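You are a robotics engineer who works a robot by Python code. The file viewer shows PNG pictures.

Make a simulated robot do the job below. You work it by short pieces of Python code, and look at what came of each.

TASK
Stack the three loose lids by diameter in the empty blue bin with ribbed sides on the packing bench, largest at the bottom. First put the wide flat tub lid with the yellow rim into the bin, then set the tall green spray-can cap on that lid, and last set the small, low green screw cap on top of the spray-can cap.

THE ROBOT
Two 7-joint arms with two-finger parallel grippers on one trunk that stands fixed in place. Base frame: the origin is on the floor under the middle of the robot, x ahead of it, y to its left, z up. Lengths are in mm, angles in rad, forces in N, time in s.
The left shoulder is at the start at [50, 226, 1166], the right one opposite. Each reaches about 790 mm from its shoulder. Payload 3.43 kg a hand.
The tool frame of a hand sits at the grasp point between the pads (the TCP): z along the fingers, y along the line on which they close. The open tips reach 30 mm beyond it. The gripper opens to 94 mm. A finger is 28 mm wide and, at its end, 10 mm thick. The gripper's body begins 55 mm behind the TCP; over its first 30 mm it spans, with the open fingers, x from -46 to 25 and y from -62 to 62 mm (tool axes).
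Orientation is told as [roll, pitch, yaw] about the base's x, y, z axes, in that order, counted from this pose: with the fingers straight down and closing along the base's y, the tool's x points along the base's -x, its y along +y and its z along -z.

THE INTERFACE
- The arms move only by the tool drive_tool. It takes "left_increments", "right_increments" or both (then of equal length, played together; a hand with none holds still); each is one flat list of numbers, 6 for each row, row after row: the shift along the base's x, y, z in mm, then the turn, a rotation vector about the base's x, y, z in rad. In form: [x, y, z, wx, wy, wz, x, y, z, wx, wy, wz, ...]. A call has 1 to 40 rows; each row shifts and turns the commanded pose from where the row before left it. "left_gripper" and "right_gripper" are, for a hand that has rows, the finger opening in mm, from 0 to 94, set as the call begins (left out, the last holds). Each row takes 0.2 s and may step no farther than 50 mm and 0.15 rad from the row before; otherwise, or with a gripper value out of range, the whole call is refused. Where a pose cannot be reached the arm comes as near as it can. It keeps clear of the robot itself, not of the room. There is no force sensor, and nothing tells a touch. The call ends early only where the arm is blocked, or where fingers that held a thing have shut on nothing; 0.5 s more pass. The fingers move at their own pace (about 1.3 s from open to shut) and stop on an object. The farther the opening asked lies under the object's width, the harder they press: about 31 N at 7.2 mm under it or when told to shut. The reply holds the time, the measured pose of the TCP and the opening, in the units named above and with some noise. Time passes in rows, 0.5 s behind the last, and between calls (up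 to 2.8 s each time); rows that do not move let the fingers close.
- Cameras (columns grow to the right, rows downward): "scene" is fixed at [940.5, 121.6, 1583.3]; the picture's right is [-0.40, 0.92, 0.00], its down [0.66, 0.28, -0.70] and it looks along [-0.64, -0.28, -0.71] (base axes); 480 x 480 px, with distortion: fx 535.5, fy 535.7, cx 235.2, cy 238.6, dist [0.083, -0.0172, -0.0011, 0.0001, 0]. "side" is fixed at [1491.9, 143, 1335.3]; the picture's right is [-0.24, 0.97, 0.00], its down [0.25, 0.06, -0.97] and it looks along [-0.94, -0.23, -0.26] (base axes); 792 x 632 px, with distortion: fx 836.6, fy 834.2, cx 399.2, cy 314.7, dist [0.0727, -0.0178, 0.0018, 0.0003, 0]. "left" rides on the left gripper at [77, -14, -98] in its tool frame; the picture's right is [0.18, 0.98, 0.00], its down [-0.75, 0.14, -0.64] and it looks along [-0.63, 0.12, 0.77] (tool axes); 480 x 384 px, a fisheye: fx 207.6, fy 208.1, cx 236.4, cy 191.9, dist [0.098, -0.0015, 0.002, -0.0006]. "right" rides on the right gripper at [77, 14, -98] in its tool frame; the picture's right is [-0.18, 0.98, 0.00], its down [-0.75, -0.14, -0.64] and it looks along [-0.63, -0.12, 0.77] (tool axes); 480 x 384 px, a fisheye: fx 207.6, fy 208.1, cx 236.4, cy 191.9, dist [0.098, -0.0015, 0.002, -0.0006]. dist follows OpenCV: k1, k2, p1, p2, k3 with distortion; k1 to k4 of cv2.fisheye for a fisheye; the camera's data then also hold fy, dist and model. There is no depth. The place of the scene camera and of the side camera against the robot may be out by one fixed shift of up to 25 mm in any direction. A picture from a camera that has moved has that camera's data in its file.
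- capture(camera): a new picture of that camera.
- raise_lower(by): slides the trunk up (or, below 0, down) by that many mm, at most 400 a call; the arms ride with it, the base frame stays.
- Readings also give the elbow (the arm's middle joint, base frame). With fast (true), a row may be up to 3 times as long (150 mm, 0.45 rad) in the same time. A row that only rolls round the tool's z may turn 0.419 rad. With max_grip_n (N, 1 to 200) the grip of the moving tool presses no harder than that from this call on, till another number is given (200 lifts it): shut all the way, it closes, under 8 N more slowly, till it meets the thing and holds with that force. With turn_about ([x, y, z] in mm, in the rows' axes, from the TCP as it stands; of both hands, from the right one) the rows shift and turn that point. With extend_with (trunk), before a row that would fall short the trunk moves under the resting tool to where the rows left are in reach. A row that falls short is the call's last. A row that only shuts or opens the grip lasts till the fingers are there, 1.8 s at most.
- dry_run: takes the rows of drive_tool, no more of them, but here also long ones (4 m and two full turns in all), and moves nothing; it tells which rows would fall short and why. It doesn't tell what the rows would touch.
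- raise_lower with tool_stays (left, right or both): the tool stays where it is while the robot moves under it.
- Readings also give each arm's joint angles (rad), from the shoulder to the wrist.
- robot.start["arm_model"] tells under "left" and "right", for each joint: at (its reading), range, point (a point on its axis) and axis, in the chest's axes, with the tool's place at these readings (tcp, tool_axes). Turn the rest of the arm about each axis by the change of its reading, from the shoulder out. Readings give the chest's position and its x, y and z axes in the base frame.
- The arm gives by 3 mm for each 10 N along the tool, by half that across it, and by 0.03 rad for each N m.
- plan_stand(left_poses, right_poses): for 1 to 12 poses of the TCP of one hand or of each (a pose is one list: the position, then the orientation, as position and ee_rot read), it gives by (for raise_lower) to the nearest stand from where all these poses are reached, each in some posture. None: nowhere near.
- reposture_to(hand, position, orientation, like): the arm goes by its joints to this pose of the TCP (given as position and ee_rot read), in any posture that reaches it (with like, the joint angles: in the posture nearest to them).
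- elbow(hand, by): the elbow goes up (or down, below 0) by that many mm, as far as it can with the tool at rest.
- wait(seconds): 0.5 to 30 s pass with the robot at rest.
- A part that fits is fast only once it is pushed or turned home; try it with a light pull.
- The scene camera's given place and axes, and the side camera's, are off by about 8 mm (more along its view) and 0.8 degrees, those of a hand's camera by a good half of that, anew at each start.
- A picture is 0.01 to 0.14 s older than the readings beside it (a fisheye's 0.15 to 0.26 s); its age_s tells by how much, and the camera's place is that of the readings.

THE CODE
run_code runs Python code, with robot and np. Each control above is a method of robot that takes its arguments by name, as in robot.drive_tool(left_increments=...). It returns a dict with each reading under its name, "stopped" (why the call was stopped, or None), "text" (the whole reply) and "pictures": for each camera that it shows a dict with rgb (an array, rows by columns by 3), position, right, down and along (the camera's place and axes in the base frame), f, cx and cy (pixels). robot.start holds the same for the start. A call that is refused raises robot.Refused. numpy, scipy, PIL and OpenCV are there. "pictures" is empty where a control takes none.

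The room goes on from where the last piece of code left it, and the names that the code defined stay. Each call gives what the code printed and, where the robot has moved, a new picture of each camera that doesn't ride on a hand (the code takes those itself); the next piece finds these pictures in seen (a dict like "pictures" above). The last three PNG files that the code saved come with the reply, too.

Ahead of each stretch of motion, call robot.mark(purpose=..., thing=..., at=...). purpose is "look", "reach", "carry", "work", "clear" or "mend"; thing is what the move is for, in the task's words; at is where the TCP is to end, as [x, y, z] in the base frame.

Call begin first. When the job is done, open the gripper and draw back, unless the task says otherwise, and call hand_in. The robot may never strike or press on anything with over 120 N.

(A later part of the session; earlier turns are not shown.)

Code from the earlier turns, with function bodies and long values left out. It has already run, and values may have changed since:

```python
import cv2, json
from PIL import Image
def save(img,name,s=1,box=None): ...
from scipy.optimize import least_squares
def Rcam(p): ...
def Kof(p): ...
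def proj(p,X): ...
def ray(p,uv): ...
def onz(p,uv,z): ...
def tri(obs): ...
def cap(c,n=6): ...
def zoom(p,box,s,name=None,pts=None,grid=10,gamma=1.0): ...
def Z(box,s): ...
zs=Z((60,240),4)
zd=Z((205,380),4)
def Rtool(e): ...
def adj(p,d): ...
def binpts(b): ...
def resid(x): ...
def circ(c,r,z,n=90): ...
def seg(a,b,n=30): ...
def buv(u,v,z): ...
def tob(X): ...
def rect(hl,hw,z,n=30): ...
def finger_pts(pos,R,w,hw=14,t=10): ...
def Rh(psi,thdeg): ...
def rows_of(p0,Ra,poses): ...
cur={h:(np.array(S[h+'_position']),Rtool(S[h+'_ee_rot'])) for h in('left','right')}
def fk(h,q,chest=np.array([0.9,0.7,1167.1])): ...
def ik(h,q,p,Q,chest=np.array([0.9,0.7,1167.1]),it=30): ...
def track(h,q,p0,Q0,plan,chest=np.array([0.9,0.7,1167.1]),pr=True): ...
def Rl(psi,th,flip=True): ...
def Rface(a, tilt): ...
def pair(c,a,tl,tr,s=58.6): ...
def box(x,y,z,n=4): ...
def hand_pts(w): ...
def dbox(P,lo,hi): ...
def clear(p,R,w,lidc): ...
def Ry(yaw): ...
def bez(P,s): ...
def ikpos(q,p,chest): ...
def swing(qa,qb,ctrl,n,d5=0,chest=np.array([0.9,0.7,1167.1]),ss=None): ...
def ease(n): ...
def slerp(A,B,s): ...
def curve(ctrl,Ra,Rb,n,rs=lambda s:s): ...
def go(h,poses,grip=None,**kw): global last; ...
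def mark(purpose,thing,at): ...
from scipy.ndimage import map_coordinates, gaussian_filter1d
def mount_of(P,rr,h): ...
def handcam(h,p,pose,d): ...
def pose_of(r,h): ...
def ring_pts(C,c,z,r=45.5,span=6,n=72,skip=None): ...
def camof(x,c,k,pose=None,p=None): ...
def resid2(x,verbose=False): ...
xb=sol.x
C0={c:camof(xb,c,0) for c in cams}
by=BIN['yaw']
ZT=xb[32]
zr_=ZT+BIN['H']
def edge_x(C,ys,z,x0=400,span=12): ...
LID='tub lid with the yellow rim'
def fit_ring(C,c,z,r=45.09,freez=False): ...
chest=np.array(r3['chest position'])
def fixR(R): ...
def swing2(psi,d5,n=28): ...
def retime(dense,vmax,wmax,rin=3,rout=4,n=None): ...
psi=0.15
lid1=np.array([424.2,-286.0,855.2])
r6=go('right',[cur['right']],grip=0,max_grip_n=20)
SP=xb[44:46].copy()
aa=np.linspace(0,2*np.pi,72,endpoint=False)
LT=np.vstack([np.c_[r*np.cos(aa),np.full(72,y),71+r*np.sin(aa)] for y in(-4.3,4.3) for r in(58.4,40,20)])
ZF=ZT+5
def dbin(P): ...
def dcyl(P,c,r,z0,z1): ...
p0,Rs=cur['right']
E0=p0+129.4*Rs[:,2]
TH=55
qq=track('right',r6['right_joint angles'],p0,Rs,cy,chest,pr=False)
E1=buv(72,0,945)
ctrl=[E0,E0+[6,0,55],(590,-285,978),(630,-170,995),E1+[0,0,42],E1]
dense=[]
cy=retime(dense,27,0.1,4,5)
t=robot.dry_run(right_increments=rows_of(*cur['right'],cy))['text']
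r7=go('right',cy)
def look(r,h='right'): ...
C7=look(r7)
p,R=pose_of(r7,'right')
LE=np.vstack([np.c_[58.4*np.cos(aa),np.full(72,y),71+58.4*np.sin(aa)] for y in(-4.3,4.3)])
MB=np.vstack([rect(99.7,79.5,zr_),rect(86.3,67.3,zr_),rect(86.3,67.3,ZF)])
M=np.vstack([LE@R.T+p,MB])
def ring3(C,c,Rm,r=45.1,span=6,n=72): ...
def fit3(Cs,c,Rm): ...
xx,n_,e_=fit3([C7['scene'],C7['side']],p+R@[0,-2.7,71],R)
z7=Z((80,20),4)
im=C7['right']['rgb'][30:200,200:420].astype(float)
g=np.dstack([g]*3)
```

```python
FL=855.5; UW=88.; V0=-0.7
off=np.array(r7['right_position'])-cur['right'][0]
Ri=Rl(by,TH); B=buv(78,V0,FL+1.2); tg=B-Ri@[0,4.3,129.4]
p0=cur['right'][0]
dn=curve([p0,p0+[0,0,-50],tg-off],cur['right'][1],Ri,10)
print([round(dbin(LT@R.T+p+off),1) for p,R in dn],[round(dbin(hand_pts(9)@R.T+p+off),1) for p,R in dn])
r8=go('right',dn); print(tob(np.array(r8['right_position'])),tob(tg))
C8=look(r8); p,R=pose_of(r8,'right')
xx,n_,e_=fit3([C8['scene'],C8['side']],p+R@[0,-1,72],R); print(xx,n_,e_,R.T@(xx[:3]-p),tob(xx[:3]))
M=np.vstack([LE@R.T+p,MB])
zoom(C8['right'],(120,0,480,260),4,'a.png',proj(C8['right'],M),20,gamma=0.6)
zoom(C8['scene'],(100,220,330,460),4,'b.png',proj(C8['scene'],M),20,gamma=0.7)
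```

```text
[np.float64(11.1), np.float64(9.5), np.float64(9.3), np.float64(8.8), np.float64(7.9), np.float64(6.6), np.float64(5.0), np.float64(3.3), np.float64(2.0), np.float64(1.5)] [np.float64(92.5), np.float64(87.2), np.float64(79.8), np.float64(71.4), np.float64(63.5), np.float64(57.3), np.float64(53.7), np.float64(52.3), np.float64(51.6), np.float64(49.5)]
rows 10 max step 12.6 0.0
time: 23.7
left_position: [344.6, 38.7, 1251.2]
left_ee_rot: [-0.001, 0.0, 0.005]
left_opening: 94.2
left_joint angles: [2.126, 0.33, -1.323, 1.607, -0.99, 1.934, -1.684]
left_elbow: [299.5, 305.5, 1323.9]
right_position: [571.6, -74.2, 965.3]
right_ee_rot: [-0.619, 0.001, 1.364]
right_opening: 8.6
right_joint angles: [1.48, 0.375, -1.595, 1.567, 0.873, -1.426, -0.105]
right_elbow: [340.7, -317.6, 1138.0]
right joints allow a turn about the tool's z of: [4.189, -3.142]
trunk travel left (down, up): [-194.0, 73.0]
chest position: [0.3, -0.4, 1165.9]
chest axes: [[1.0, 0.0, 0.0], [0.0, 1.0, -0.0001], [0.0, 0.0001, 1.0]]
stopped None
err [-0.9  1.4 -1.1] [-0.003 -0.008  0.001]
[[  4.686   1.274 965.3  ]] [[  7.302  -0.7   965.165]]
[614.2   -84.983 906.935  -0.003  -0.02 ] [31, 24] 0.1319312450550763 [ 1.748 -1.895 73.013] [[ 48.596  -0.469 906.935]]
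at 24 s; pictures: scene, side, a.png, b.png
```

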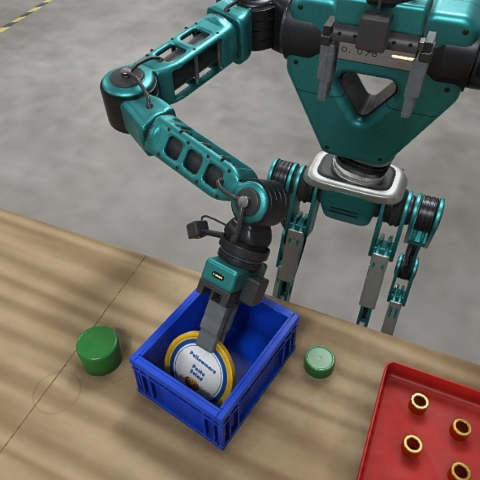

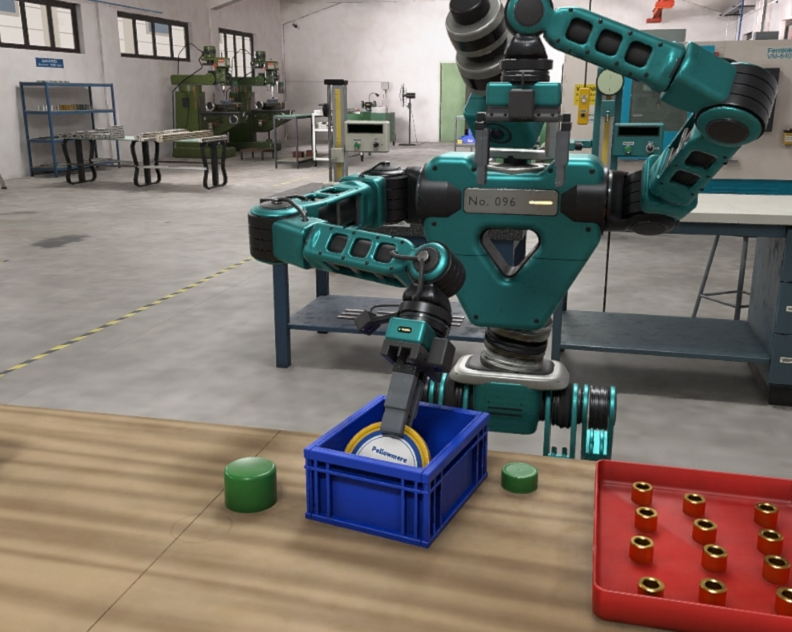

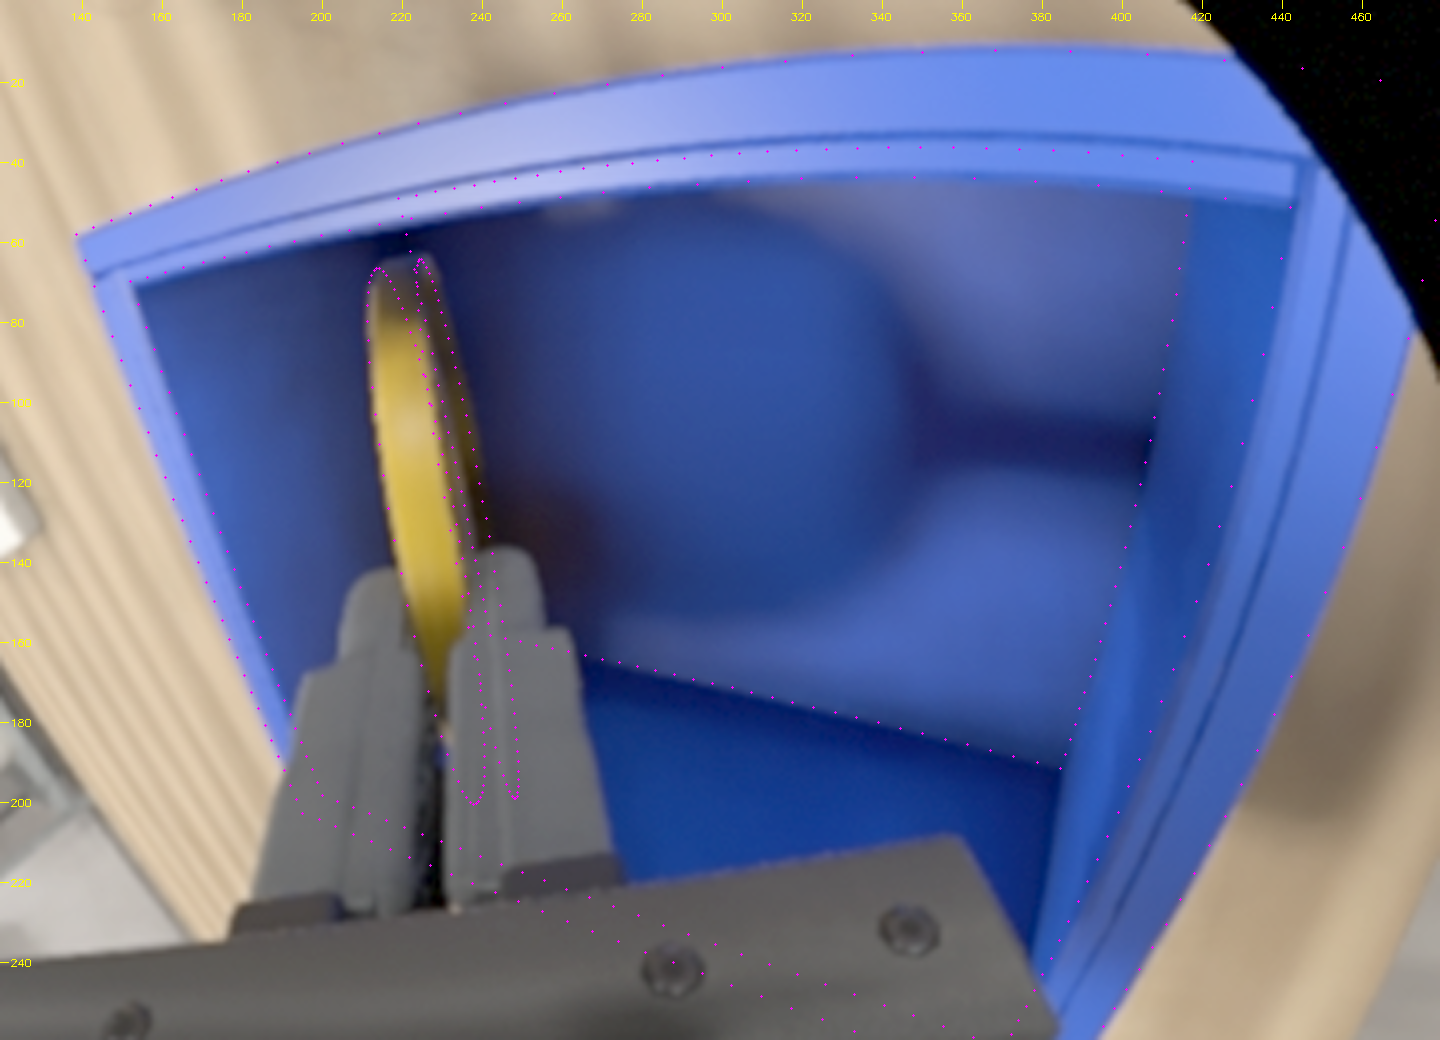

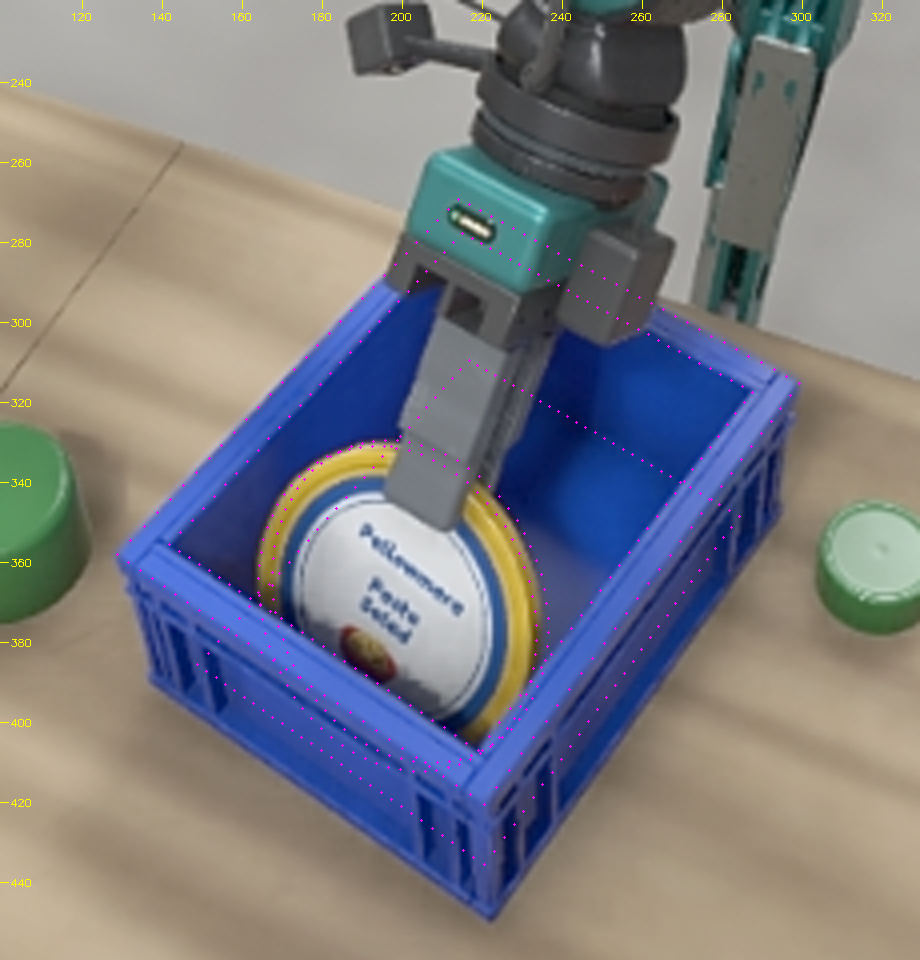

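```python
FL=854.7; UW=87.; WO=84; D=116.8; off=np.array([0,0,-1.1])
def tcp_from_tip(Tu,Tz,th,v=-0.3,w=WO):
    R=Rl(by,th); return buv(Tu,v,Tz)-R@[0,w/2,30]-off,R
def ladder(beta,th,dd):
    b=np.radians(beta); t=np.radians(th); uB=UW-2-8.6*np.sin(b)
    return uB-D*np.cos(b)+dd*np.cos(t), FL+D*np.sin(b)-dd*np.sin(t), th
p0,Rs=cur['right']
keys=[ladder(*k) for k in[(35,55,16),(33,56.5,16),(30,59,16),(26.5,62,16),(23,65,16),(19.5,68,15.5),(16,71,15),(13,73.5,15),(10.8,75.5,14.5),(9.4,77,13.5)]]
Tu,Tz,_=keys[-1]; keys+=[(Tu-1.5,FL+5.3,78),(Tu-3.5,FL+5,79),(Tu-6,FL+5,80),(Tu-9,FL+5,81),(Tu-11,FL+5.3,81.5)]
pk=tcp_from_tip(*keys[0])[0]
lay=[(p0+(pk-p0)*s,Rs) for s in(0.01,0.04,0.14,0.35,0.65)]+[tcp_from_tip(*k) for k in keys]
print(Rs.T@(pk-p0))
for i,(p,R) in enumerate(lay):
    H=hand_pts(WO)@R.T+p+off; T=tob(p+off+R@[0,WO/2,30])[0]
    print(tob(p+off)[0].round(1),'tip',T.round(1),'bin',round(dbin(H),1),'floor',round(H[:,2].min()-FL,1))
print(robot.dry_run(right_increments=rows_of(*cur['right'],lay))['text'])
```

```text
[0.405 0.596 9.362]
[  5.9   0.1 965.2] tip [-11.3   0.1 916.5] bin 33.2 floor 56.1
[  6.1   0.1 964.9] tip [-11.1   0.1 916.3] bin 33.2 floor 55.8
[  6.6   0.  964.1] tip [-10.6   0.  915.5] bin 33.2 floor 55.0
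[  7.6  -0.  962.5] tip [ -9.6  -0.  913.8] bin 33.2 floor 53.4
[  9.1  -0.2 960.1] tip [ -8.1  -0.2 911.4] bin 32.4 floor 51.0
[ 10.8  -0.3 957.3] tip [ -6.4  -0.3 908.6] bin 29.1 floor 48.2
[  9.7  -0.3 953.2] tip [ -8.8  -0.3 905. ] bin 25.2 floor 44.8
[  8.3  -0.3 946.7] tip [-12.2  -0.3 899.4] bin 20.5 floor 39.5
[  7.1  -0.3 938.9] tip [-15.9  -0.3 892.7] bin 19.4 floor 33.3
[  6.3  -0.3 930.8] tip [-19.1  -0.3 885.8] bin 20.4 floor 26.9
[  5.5  -0.3 922.9] tip [-22.2  -0.3 879.3] bin 21.5 floor 20.9
[  5.2  -0.3 914.8] tip [-24.8  -0.3 872.7] bin 21.3 floor 14.8
[  5.3  -0.3 907.3] tip [-26.5  -0.3 866.6] bin 21.2 floor 9.1
[  5.4  -0.3 902.1] tip [-27.7  -0.3 862.5] bin 21.5 floor 5.3
[  5.6  -0.3 899.3] tip [-28.6  -0.3 860.6] bin 21.4 floor 3.7
[  4.7  -0.3 898.1] tip [-30.1  -0.3 860. ] bin 21.4 floor 3.2
[  3.4  -0.3 897.2] tip [-32.1  -0.3 859.7] bin 21.4 floor 3.1
[  1.6  -0.3 896.5] tip [-34.6  -0.3 859.7] bin 21.5 floor 3.3
[ -0.8  -0.3 895.9] tip [-37.6  -0.3 859.7] bin 20.0 floor 3.4
[ -2.5  -0.3 895.9] tip [-39.6  -0.3 860. ] bin 18.8 floor 3.8
every row is in reach
at 24 s; pictures: scene, side
```

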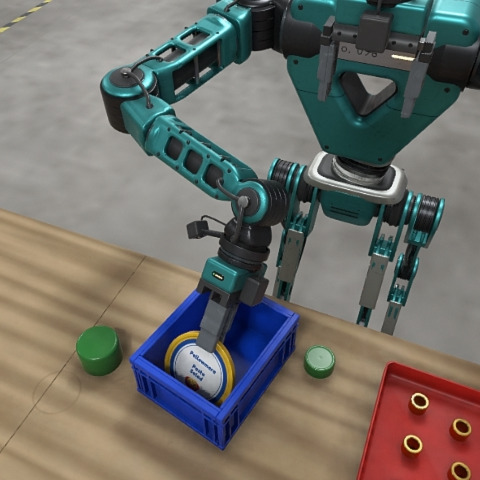

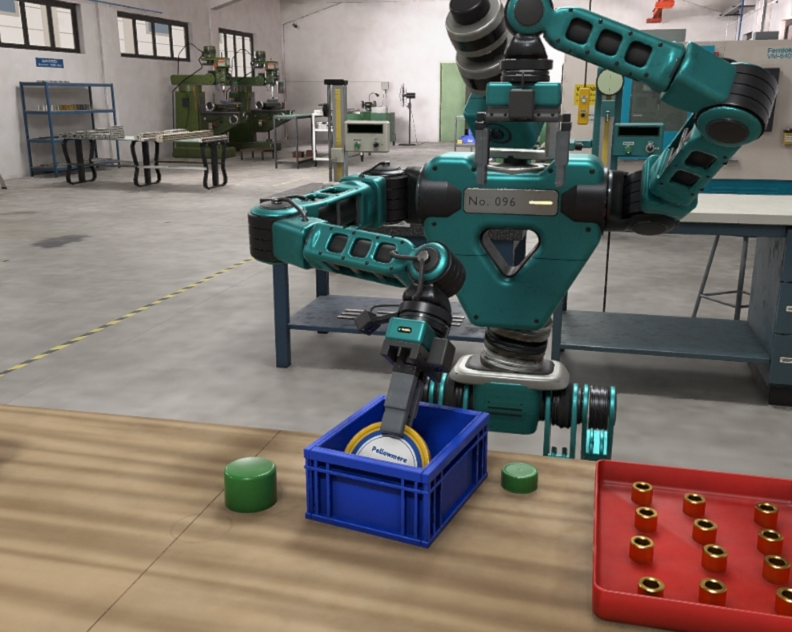

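```python
mark('carry',LID,lay[-1][0]+off)
r9=go('right',lay,grip=WO)
C9=look(r9); p,R=pose_of(r9,'right'); print(tob(p+R@[0,42,30]))
lid2=buv(27,0,FL+4.3)
for c in('right','scene'):
    try: print(c,fit_ring(C9[c],lid2,FL+6.8,freez=(c=='right')))
    except Exception as e: print(c,e)
M=np.vstack([circ(lid2,58.4,FL+7),MB])
zoom(C9['right'],(20,0,420,260),3,'a.png',proj(C9['right'],M),20,gamma=0.6)
zoom(C9['scene'],(100,220,330,460),4,'b.png',proj(C9['scene'],M),20,gamma=0.7)
```

```text
rows 20 max step 8.2 0.052
time: 29.0
left_position: [344.6, 38.5, 1251.3]
left_ee_rot: [-0.001, 0.0, 0.003]
left_opening: 94.2
left_joint angles: [2.126, 0.33, -1.323, 1.607, -0.991, 1.934, -1.684]
left_elbow: [299.5, 305.5, 1323.9]
right_position: [564.1, -74.8, 895.8]
right_ee_rot: [-0.148, -0.001, 1.363]
right_opening: 84.2
right_joint angles: [1.36, 0.276, -1.494, 1.19, 1.241, -1.445, -0.44]
right_elbow: [339.5, -290.6, 1104.4]
right joints allow a turn about the tool's z of: [4.189, -2.443]
trunk travel left (down, up): [-194.0, 73.0]
chest position: [0.3, -0.5, 1166.1]
chest axes: [[1.0, 0.0, 0.0], [0.0, 1.0, 0.0], [0.0, 0.0, 1.0]]
stopped None
err [-0.1 -0.5 -1.2] [0.001 0.    0.   ]
[[-39.645  -0.843 859.935]]
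right (array([594.591, -80.108, 862.589]), 26, np.float64(0.158541618103289))
scene (array([594.546, -79.873, 861.5  ]), 7, np.float64(0.08746430149379635))
at 29 s; pictures: scene, side, a.png, b.png
```

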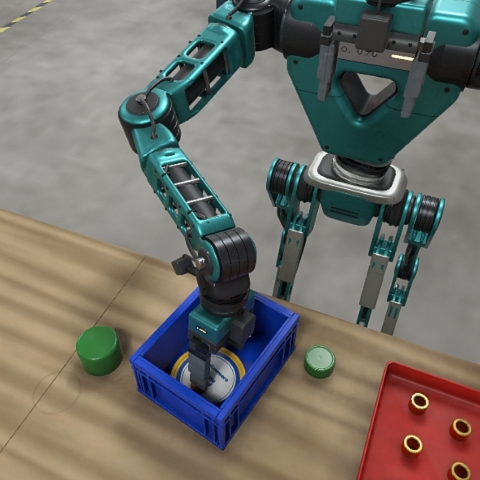

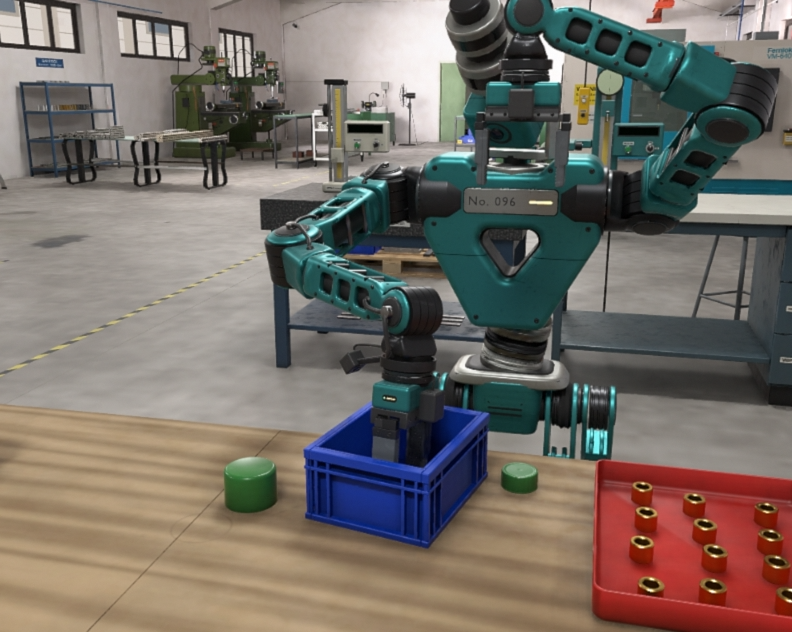

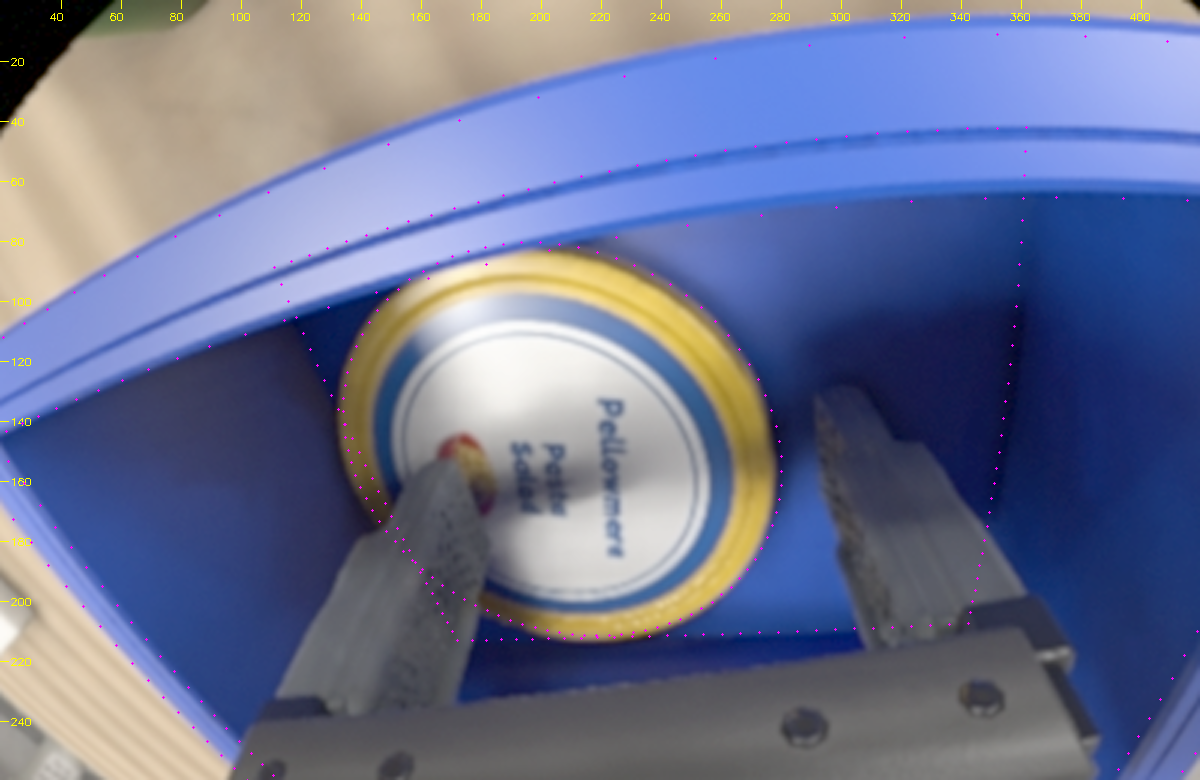

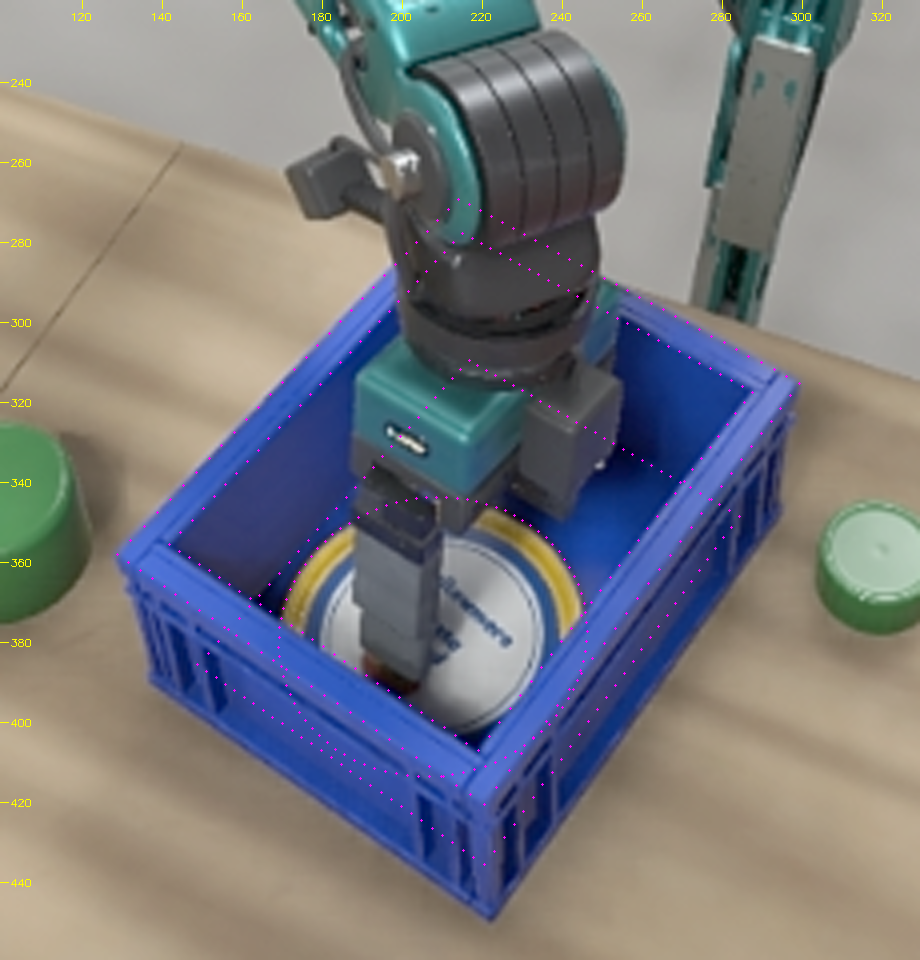

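```python
lid2=np.array([594.5,-80.0,861.8]); Rv=Rl(by,90); SPRAY='tall green spray-can cap'
def arch(a,b,ztop,Ra,Rb,rad=38,n=200):
    # up, over, down with rounded corners
    a=np.array(a,float);b=np.array(b,float); A=np.r_[a[:2],ztop];Bq=np.r_[b[:2],ztop]; h=Bq-A; L=np.linalg.norm(h); h/=L
    ra=min(rad,ztop-a[2]); rb=min(rad,ztop-b[2]); m=(A+Bq)/2
    P=list(seg(a,A-[0,0,ra],30))+[bez([A-[0,0,ra],A,m],s) for s in np.linspace(0,1,60)[1:]]+[bez([m,Bq,Bq-[0,0,rb]],s) for s in np.linspace(0,1,60)[1:]]+list(seg(Bq-[0,0,rb],b,30)[1:])
    P=np.array(P); Ls=np.r_[0,np.cumsum(np.linalg.norm(np.diff(P,axis=0),axis=1))]; t=np.linspace(0,1,n)
    P=np.array([np.interp(t*Ls[-1],Ls,P[:,k]) for k in range(3)]).T; w=np.clip((t-0.05)/0.65,0,1)
    return [(P[i],slerp(Ra,Rb,3*w[i]**2-2*w[i]**3)) for i in range(n)]
gs=np.r_[SP,ZT+47]; off=np.array([0,0,-1.4])
dense=arch(cur['right'][0],gs-off,1005,cur['right'][1],Rv,42)
pth=retime(dense,27,0.1,4,6)
cl=[(round(dbin(hand_pts(WO)@R.T+p+off)),round(dcyl(hand_pts(WO)@R.T+p+off,SP,32.7,ZT,891))) for p,R in pth]; print(cl)
t=robot.dry_run(right_increments=rows_of(*cur['right'],pth))['text']; print(t)
assert t.startswith('every') and min(c[0] for c in cl)>=15 and min(c[1] for c in cl)>=8
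mark('reach',SPRAY,gs)
r10=go('right',pth)
C10=look(r10); p,R=pose_of(r10,'right')
print(fit_ring(C10['scene'],lid2,lid2[2]))
M=np.vstack([circ(lid2,58.4,FL+7),MB,circ(SP,32.5,ZT),circ(SP,32,888)])
zoom(C10['right'],(100,60,380,260),4,'a.png',proj(C10['right'],M),20,gamma=0.6)
zoom(C10['scene'],(40,260,330,460),4,'b.png',proj(C10['scene'],M),20,gamma=0.7)
```

```text
[(20, 122), (21, 122), (23, 123), (26, 127), (35, 134), (38, 129), (31, 116), (32, 103), (34, 91), (35, 84), (45, 78), (59, 70), (69, 53), (71, 30), (61, 13), (51, 9), (45, 9), (42, 9), (41, 9)]
every row is in reach
rows 19 max step 25.6 0.024
time: 33.3
left_position: [344.6, 38.6, 1251.3]
left_ee_rot: [-0.001, 0.0, 0.003]
left_opening: 94.2
left_joint angles: [2.126, 0.33, -1.319, 1.606, -0.991, 1.936, -1.684]
left_elbow: [295.9, 306.7, 1326.9]
right_position: [619.5, -254.6, 896.5]
right_ee_rot: [-0.003, 0.001, 1.366]
right_opening: 84.2
right_joint angles: [1.377, 0.389, -1.408, 0.7, 1.386, -1.489, -1.065]
right_elbow: [333.3, -323.3, 1109.8]
right joints allow a turn about the tool's z of: [4.014, -1.92]
trunk travel left (down, up): [-194.0, 73.0]
chest position: [-0.6, 0.5, 1166.6]
chest axes: [[1.0, 0.0, 0.0], [0.0, 1.0, 0.0], [0.0, 0.0, 1.0]]
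stopped None
err [ 0.1 -0.3 -1.1] [-0.002 -0.003  0.003]
(array([594.957, -79.681, 861.8  ]), 32, np.float64(0.14652664580370772))
at 33 s; pictures: scene, side, a.png, b.png
```

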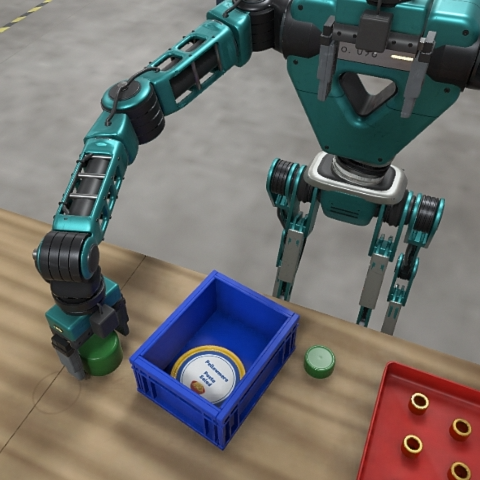

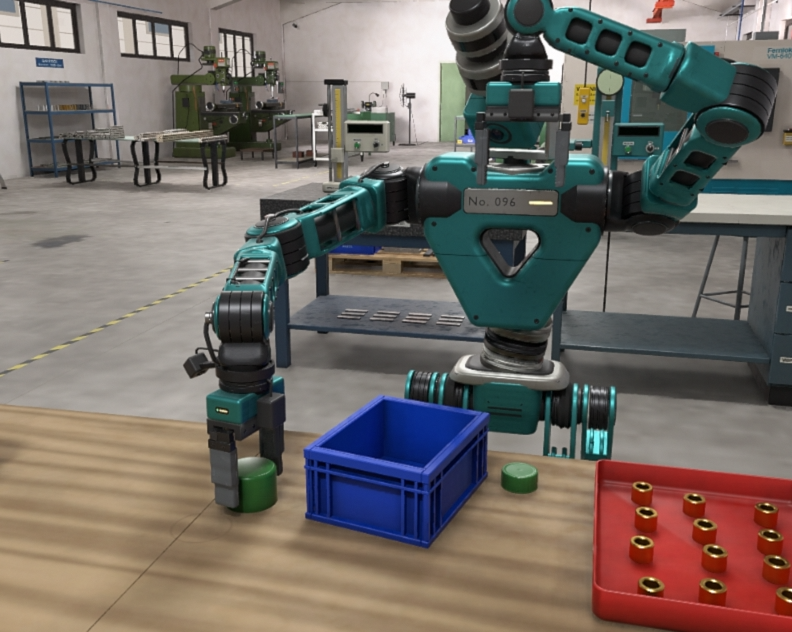

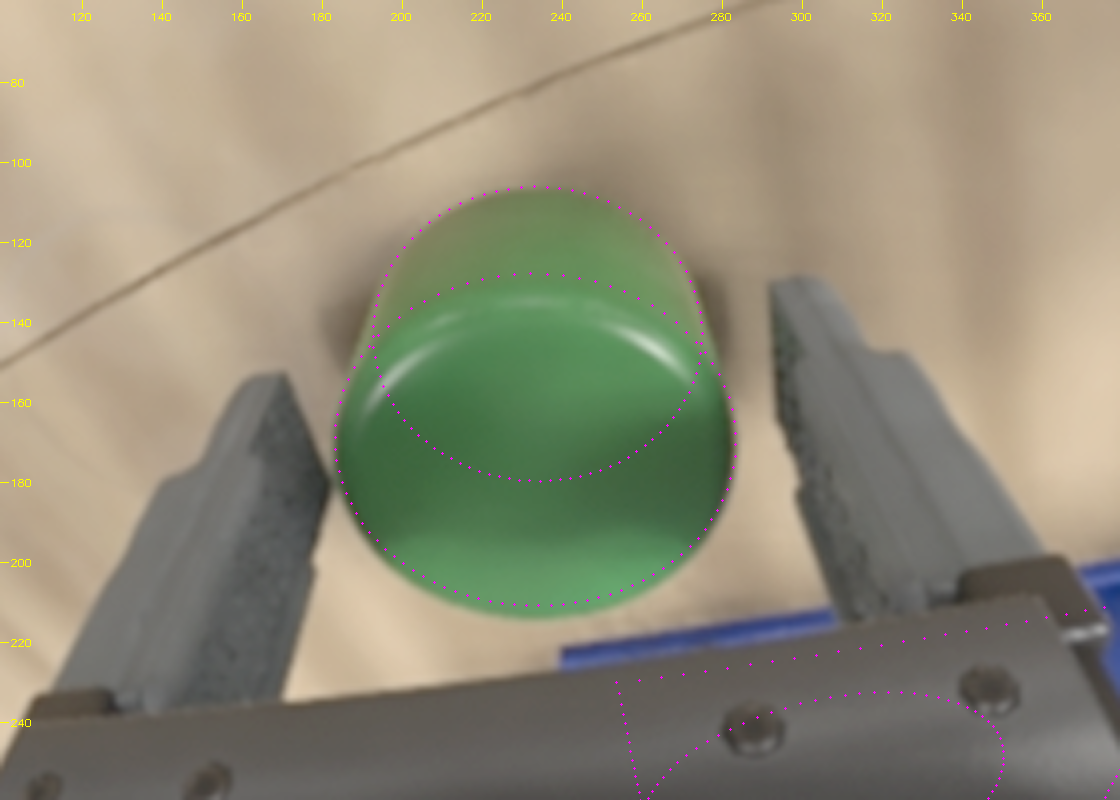

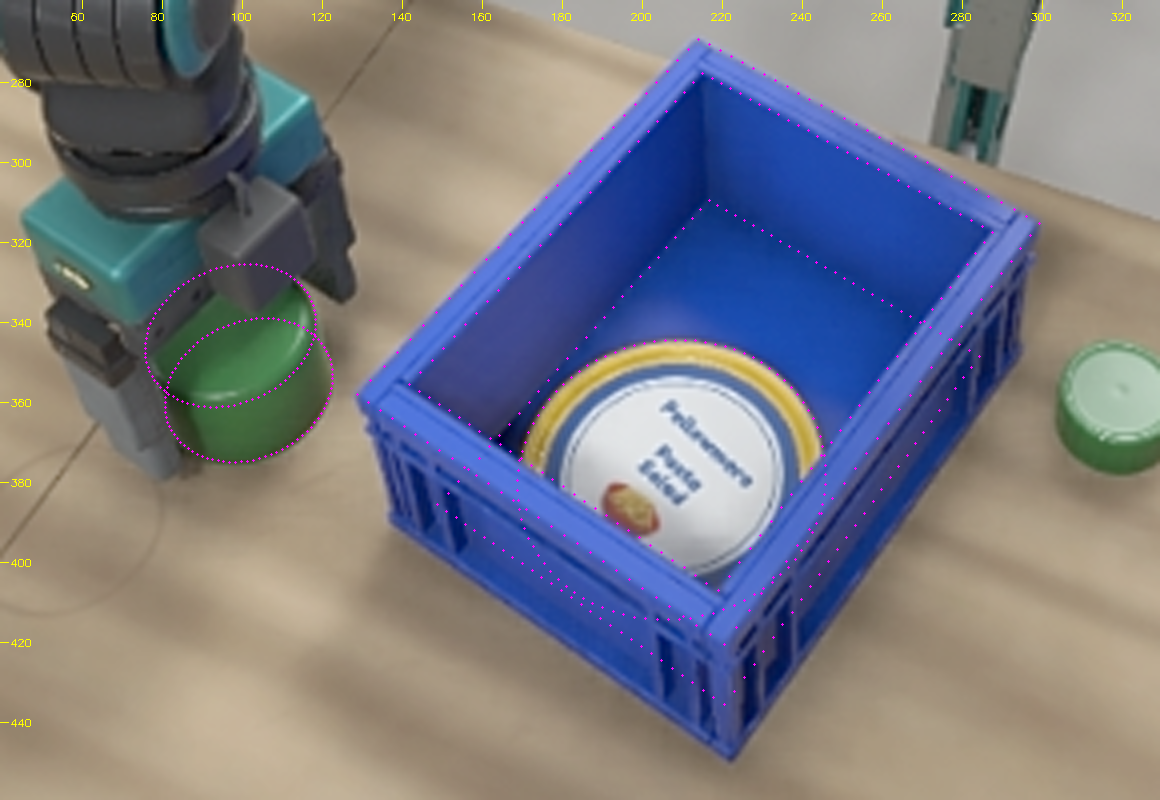

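```python
r11=go('right',[cur['right']],grip=0,max_grip_n=12)
assert 58<r11['right_opening']<68
zg=r11['right_position'][2]; off=np.array([0,0.5,-1.2])
lid2=np.array([594.7,-79.9,861.6])
uvl=tob(lid2)[0]; ps=buv(uvl[0]-0.8,uvl[1],zg+12.0)
aa2=np.linspace(0,2*np.pi,36); CT=np.vstack([np.c_[32.7*np.cos(aa2),32.7*np.sin(aa2),np.full(36,z)] for z in(47.3,27,8)])
pth=retime(arch(cur['right'][0],ps+[0,0,9]-off,1016,Rv,Rv,42),25,0.1,4,6)
cl=[(round(dbin(hand_pts(65)@R.T+p+off)),round(dbin(CT@R.T+p+off))) for p,R in pth]; print(cl)
t=robot.dry_run(right_increments=rows_of(*cur['right'],pth))['text']; print(t)
assert t.startswith('every') and min(c[0] for c in cl)>=9 and min(c[1] for c in cl)>=15
mark('carry',SPRAY,ps)
r12=go('right',pth)
C12=look(r12); p,R=pose_of(r12,'right'); print(tob(p),uvl)
print(fit_ring(C12['right'],lid2,lid2[2],freez=True),fit_ring(C12['right'],lid2,lid2[2]))
CE=np.vstack([np.c_[32.5*np.cos(aa),32.5*np.sin(aa),np.full(72,47.3)],np.c_[32*np.cos(aa),32*np.sin(aa),np.full(72,8.5)]])
M=np.vstack([circ(lid2,58.4,FL+7),circ(lid2,45.1,lid2[2]),MB,CE@R.T+p])
zoom(C12['right'],(60,40,380,260),4,'a.png',proj(C12['right'],M),20,gamma=0.6)
zoom(C12['scene'],(110,260,330,460),4,'b.png',proj(C12['scene'],M),20,gamma=0.7)
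```

```text
rows 1 max step 0.0 0.0
time: 34.8
left_position: [344.6, 38.5, 1251.3]
left_ee_rot: [-0.001, 0.0, 0.003]
left_opening: 94.2
left_joint angles: [2.126, 0.33, -1.319, 1.606, -0.991, 1.936, -1.684]
left_elbow: [295.9, 306.7, 1326.9]
right_position: [619.4, -254.3, 897.7]
right_ee_rot: [-0.003, 0.001, 1.366]
right_opening: 64.7
right_joint angles: [1.379, 0.391, -1.407, 0.703, 1.386, -1.491, -1.063]
right_elbow: [332.6, -320.7, 1116.4]
right joints allow a turn about the tool's z of: [4.014, -1.92]
trunk travel left (down, up): [-194.0, 73.0]
chest position: [-0.6, 0.5, 1166.6]
chest axes: [[1.0, 0.0, 0.0], [0.0, 1.0, 0.0], [0.0, 0.0, 1.0]]
stopped None
err [0.  0.  0.1] [-0.002 -0.003  0.003]
[(42, 52), (46, 52), (56, 52), (71, 52), (71, 52), (69, 46), (59, 33), (49, 27), (46, 29), (46, 29), (44, 27), (39, 23), (28, 25), (16, 26), (15, 26), (10, 26), (10, 26), (10, 26), (10, 26)]
every row is in reach
rows 19 max step 24.8 0.0
time: 38.9
left_position: [344.5, 38.5, 1251.5]
left_ee_rot: [-0.001, 0.0, 0.003]
left_opening: 94.2
left_joint angles: [2.126, 0.33, -1.319, 1.606, -0.991, 1.936, -1.684]
left_elbow: [295.9, 306.7, 1326.9]
right_position: [594.1, -80.5, 920.3]
right_ee_rot: [0.003, -0.002, 1.367]
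right_opening: 64.7
right_joint angles: [1.424, 0.136, -1.461, 0.806, 1.408, -1.532, -0.702]
right_elbow: [351.9, -246.0, 1122.4]
right joints allow a turn about the tool's z of: [3.665, -2.269]
trunk travel left (down, up): [-194.0, 73.0]
chest position: [-0.7, 0.5, 1166.8]
chest axes: [[1.0, 0.0, 0.0001], [0.0, 1.0, 0.0], [-0.0001, 0.0, 1.0]]
stopped None
err [ 0.2 -0.3  0.4] [0.003 0.003 0.004]
[[ 28.003  -0.238 920.3  ]] [ 28.466   0.473 861.6  ]
(array([595.725, -79.851, 860.502]), 10, np.float64(0.025320389013365446)) (array([595.63 , -80.048, 861.6  ]), 10, np.float64(0.02677865654263476))
at 39 s; pictures: scene, side, a.png, b.png
```

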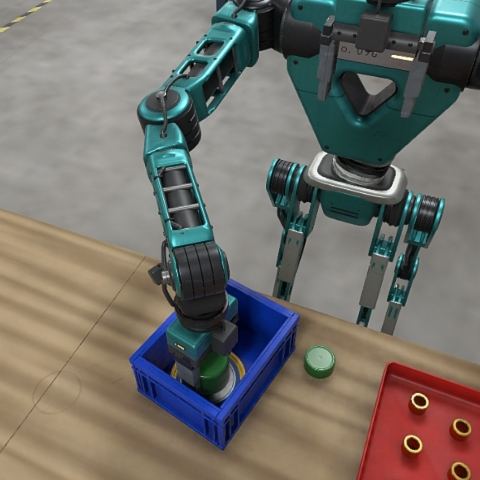

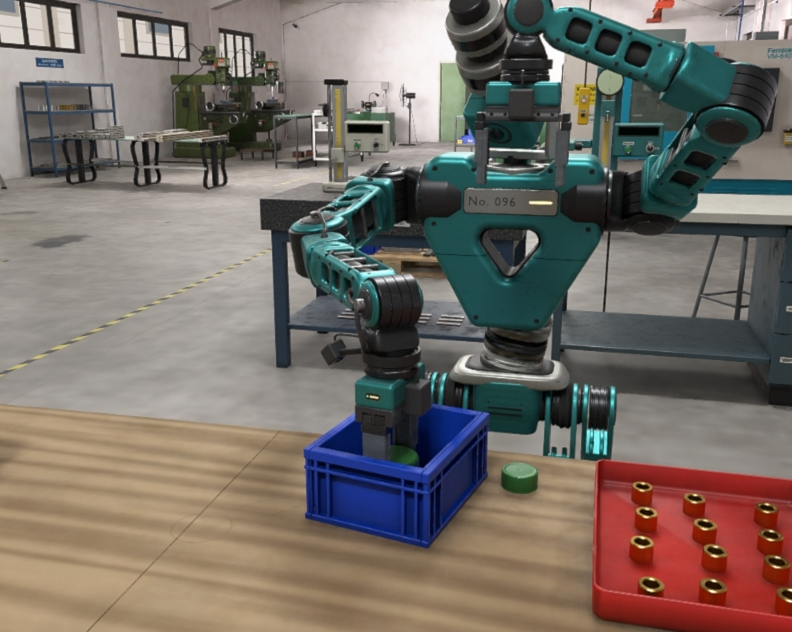

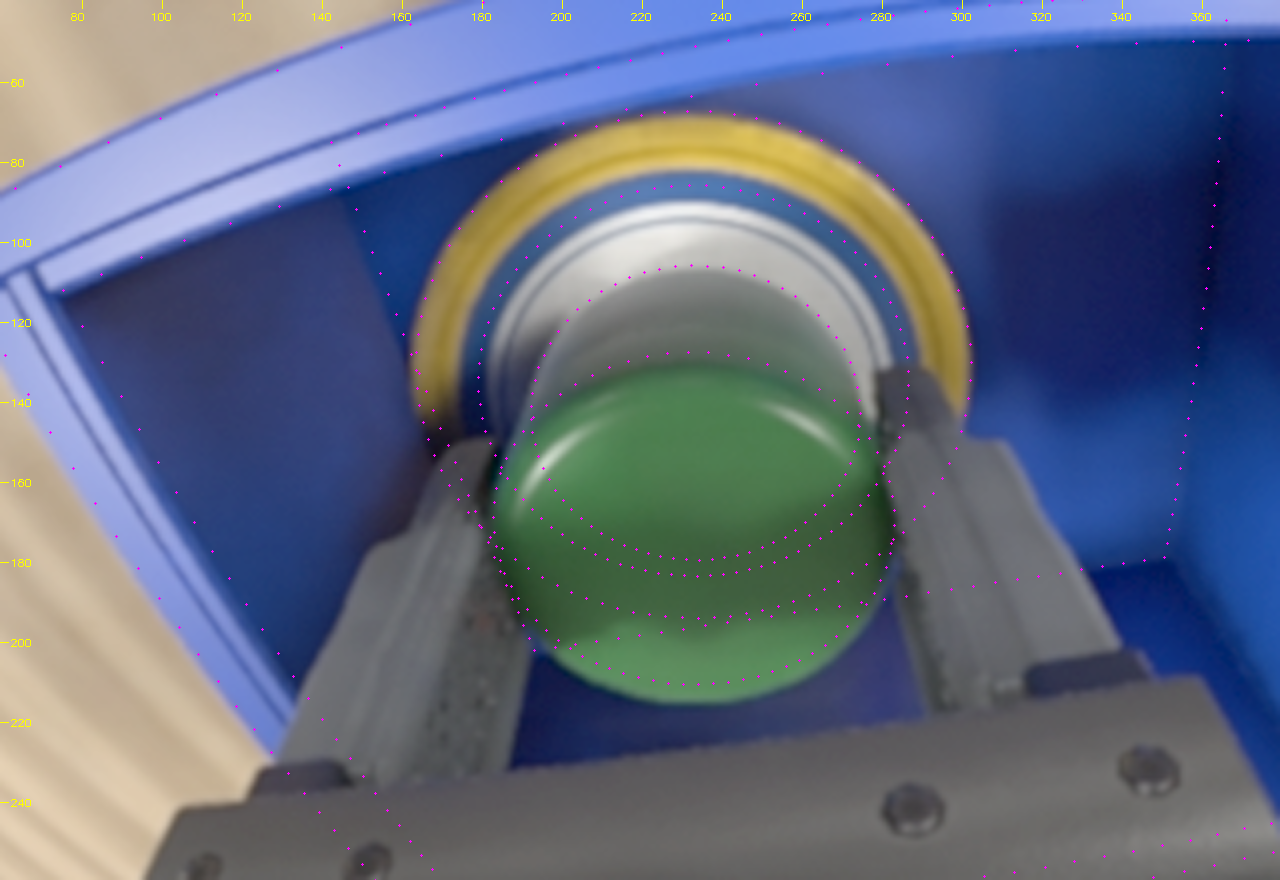

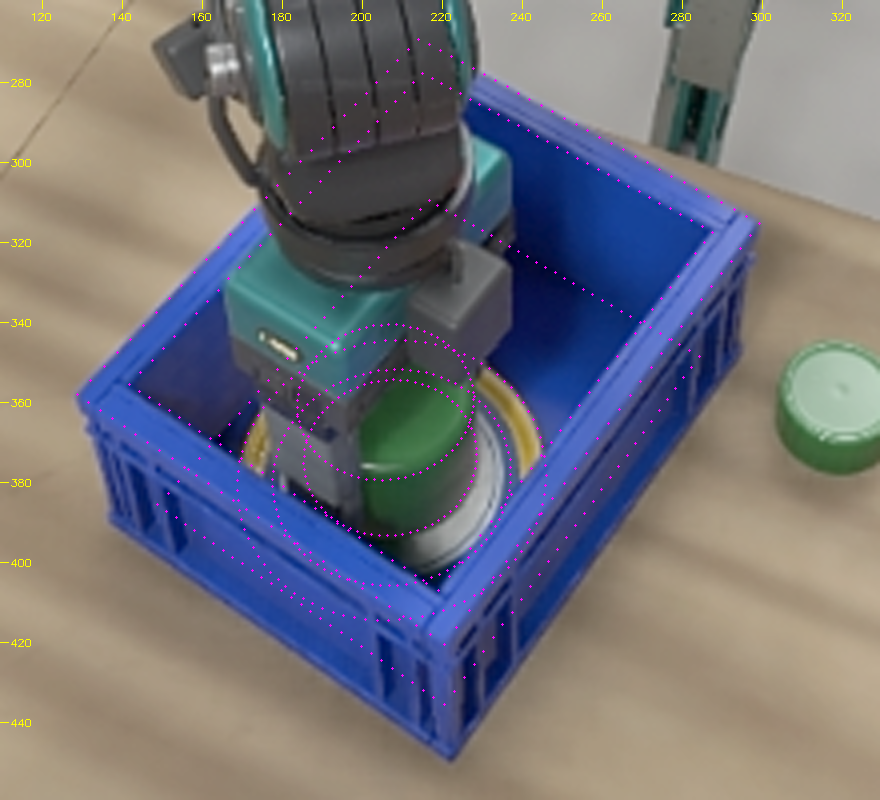

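```python
p0=cur['right'][0]
r13=go('right',curve([p0,p0+[0.3,0.2,-11.2]],Rv,Rv,4))
C13=look(r13); p,R=pose_of(r13,'right'); print(tob(p),uvl)
print(fit_ring(C13['right'],lid2,lid2[2],freez=True),fit_ring(C13['right'],lid2,lid2[2]))
M=np.vstack([circ(lid2,58.4,FL+7),circ(lid2,45.1,lid2[2]),CE@R.T+p])
zoom(C13['right'],(130,40,340,230),6,'a.png',proj(C13['right'],M),20,gamma=0.6)
zoom(C13['scene'],(150,320,270,430),8,'b.png',None,20,gamma=0.7)
```

```text
rows 4 max step 3.9 0.0
time: 40.0
left_position: [344.4, 38.5, 1251.1]
left_ee_rot: [-0.001, -0.001, 0.003]
left_opening: 94.2
left_joint angles: [2.124, 0.33, -1.321, 1.607, -0.991, 1.936, -1.682]
left_elbow: [294.4, 304.0, 1324.7]
right_position: [592.9, -78.7, 911.8]
right_ee_rot: [-0.002, -0.003, 1.367]
right_opening: 64.7
right_joint angles: [1.41, 0.129, -1.463, 0.796, 1.398, -1.518, -0.703]
right_elbow: [350.4, -245.9, 1119.6]
right joints allow a turn about the tool's z of: [3.665, -2.269]
trunk travel left (down, up): [-194.0, 73.0]
chest position: [-1.0, -0.6, 1166.1]
chest axes: [[1.0, 0.0, 0.001], [0.0, 1.0, -0.0001], [-0.001, 0.0001, 1.0]]
stopped None
err [-1.3  1.3  3.1] [ 0.003 -0.003  0.004]
[[ 26.457   1.275 911.8  ]] [ 28.466   0.473 861.6  ]
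(array([595.467, -78.572, 859.054]), 9, np.float64(0.028703384895770265)) (array([595.166, -79.029, 861.6  ]), 9, np.float64(0.03317670474512968))
at 40 s; pictures: scene, side, a.png, b.png
```

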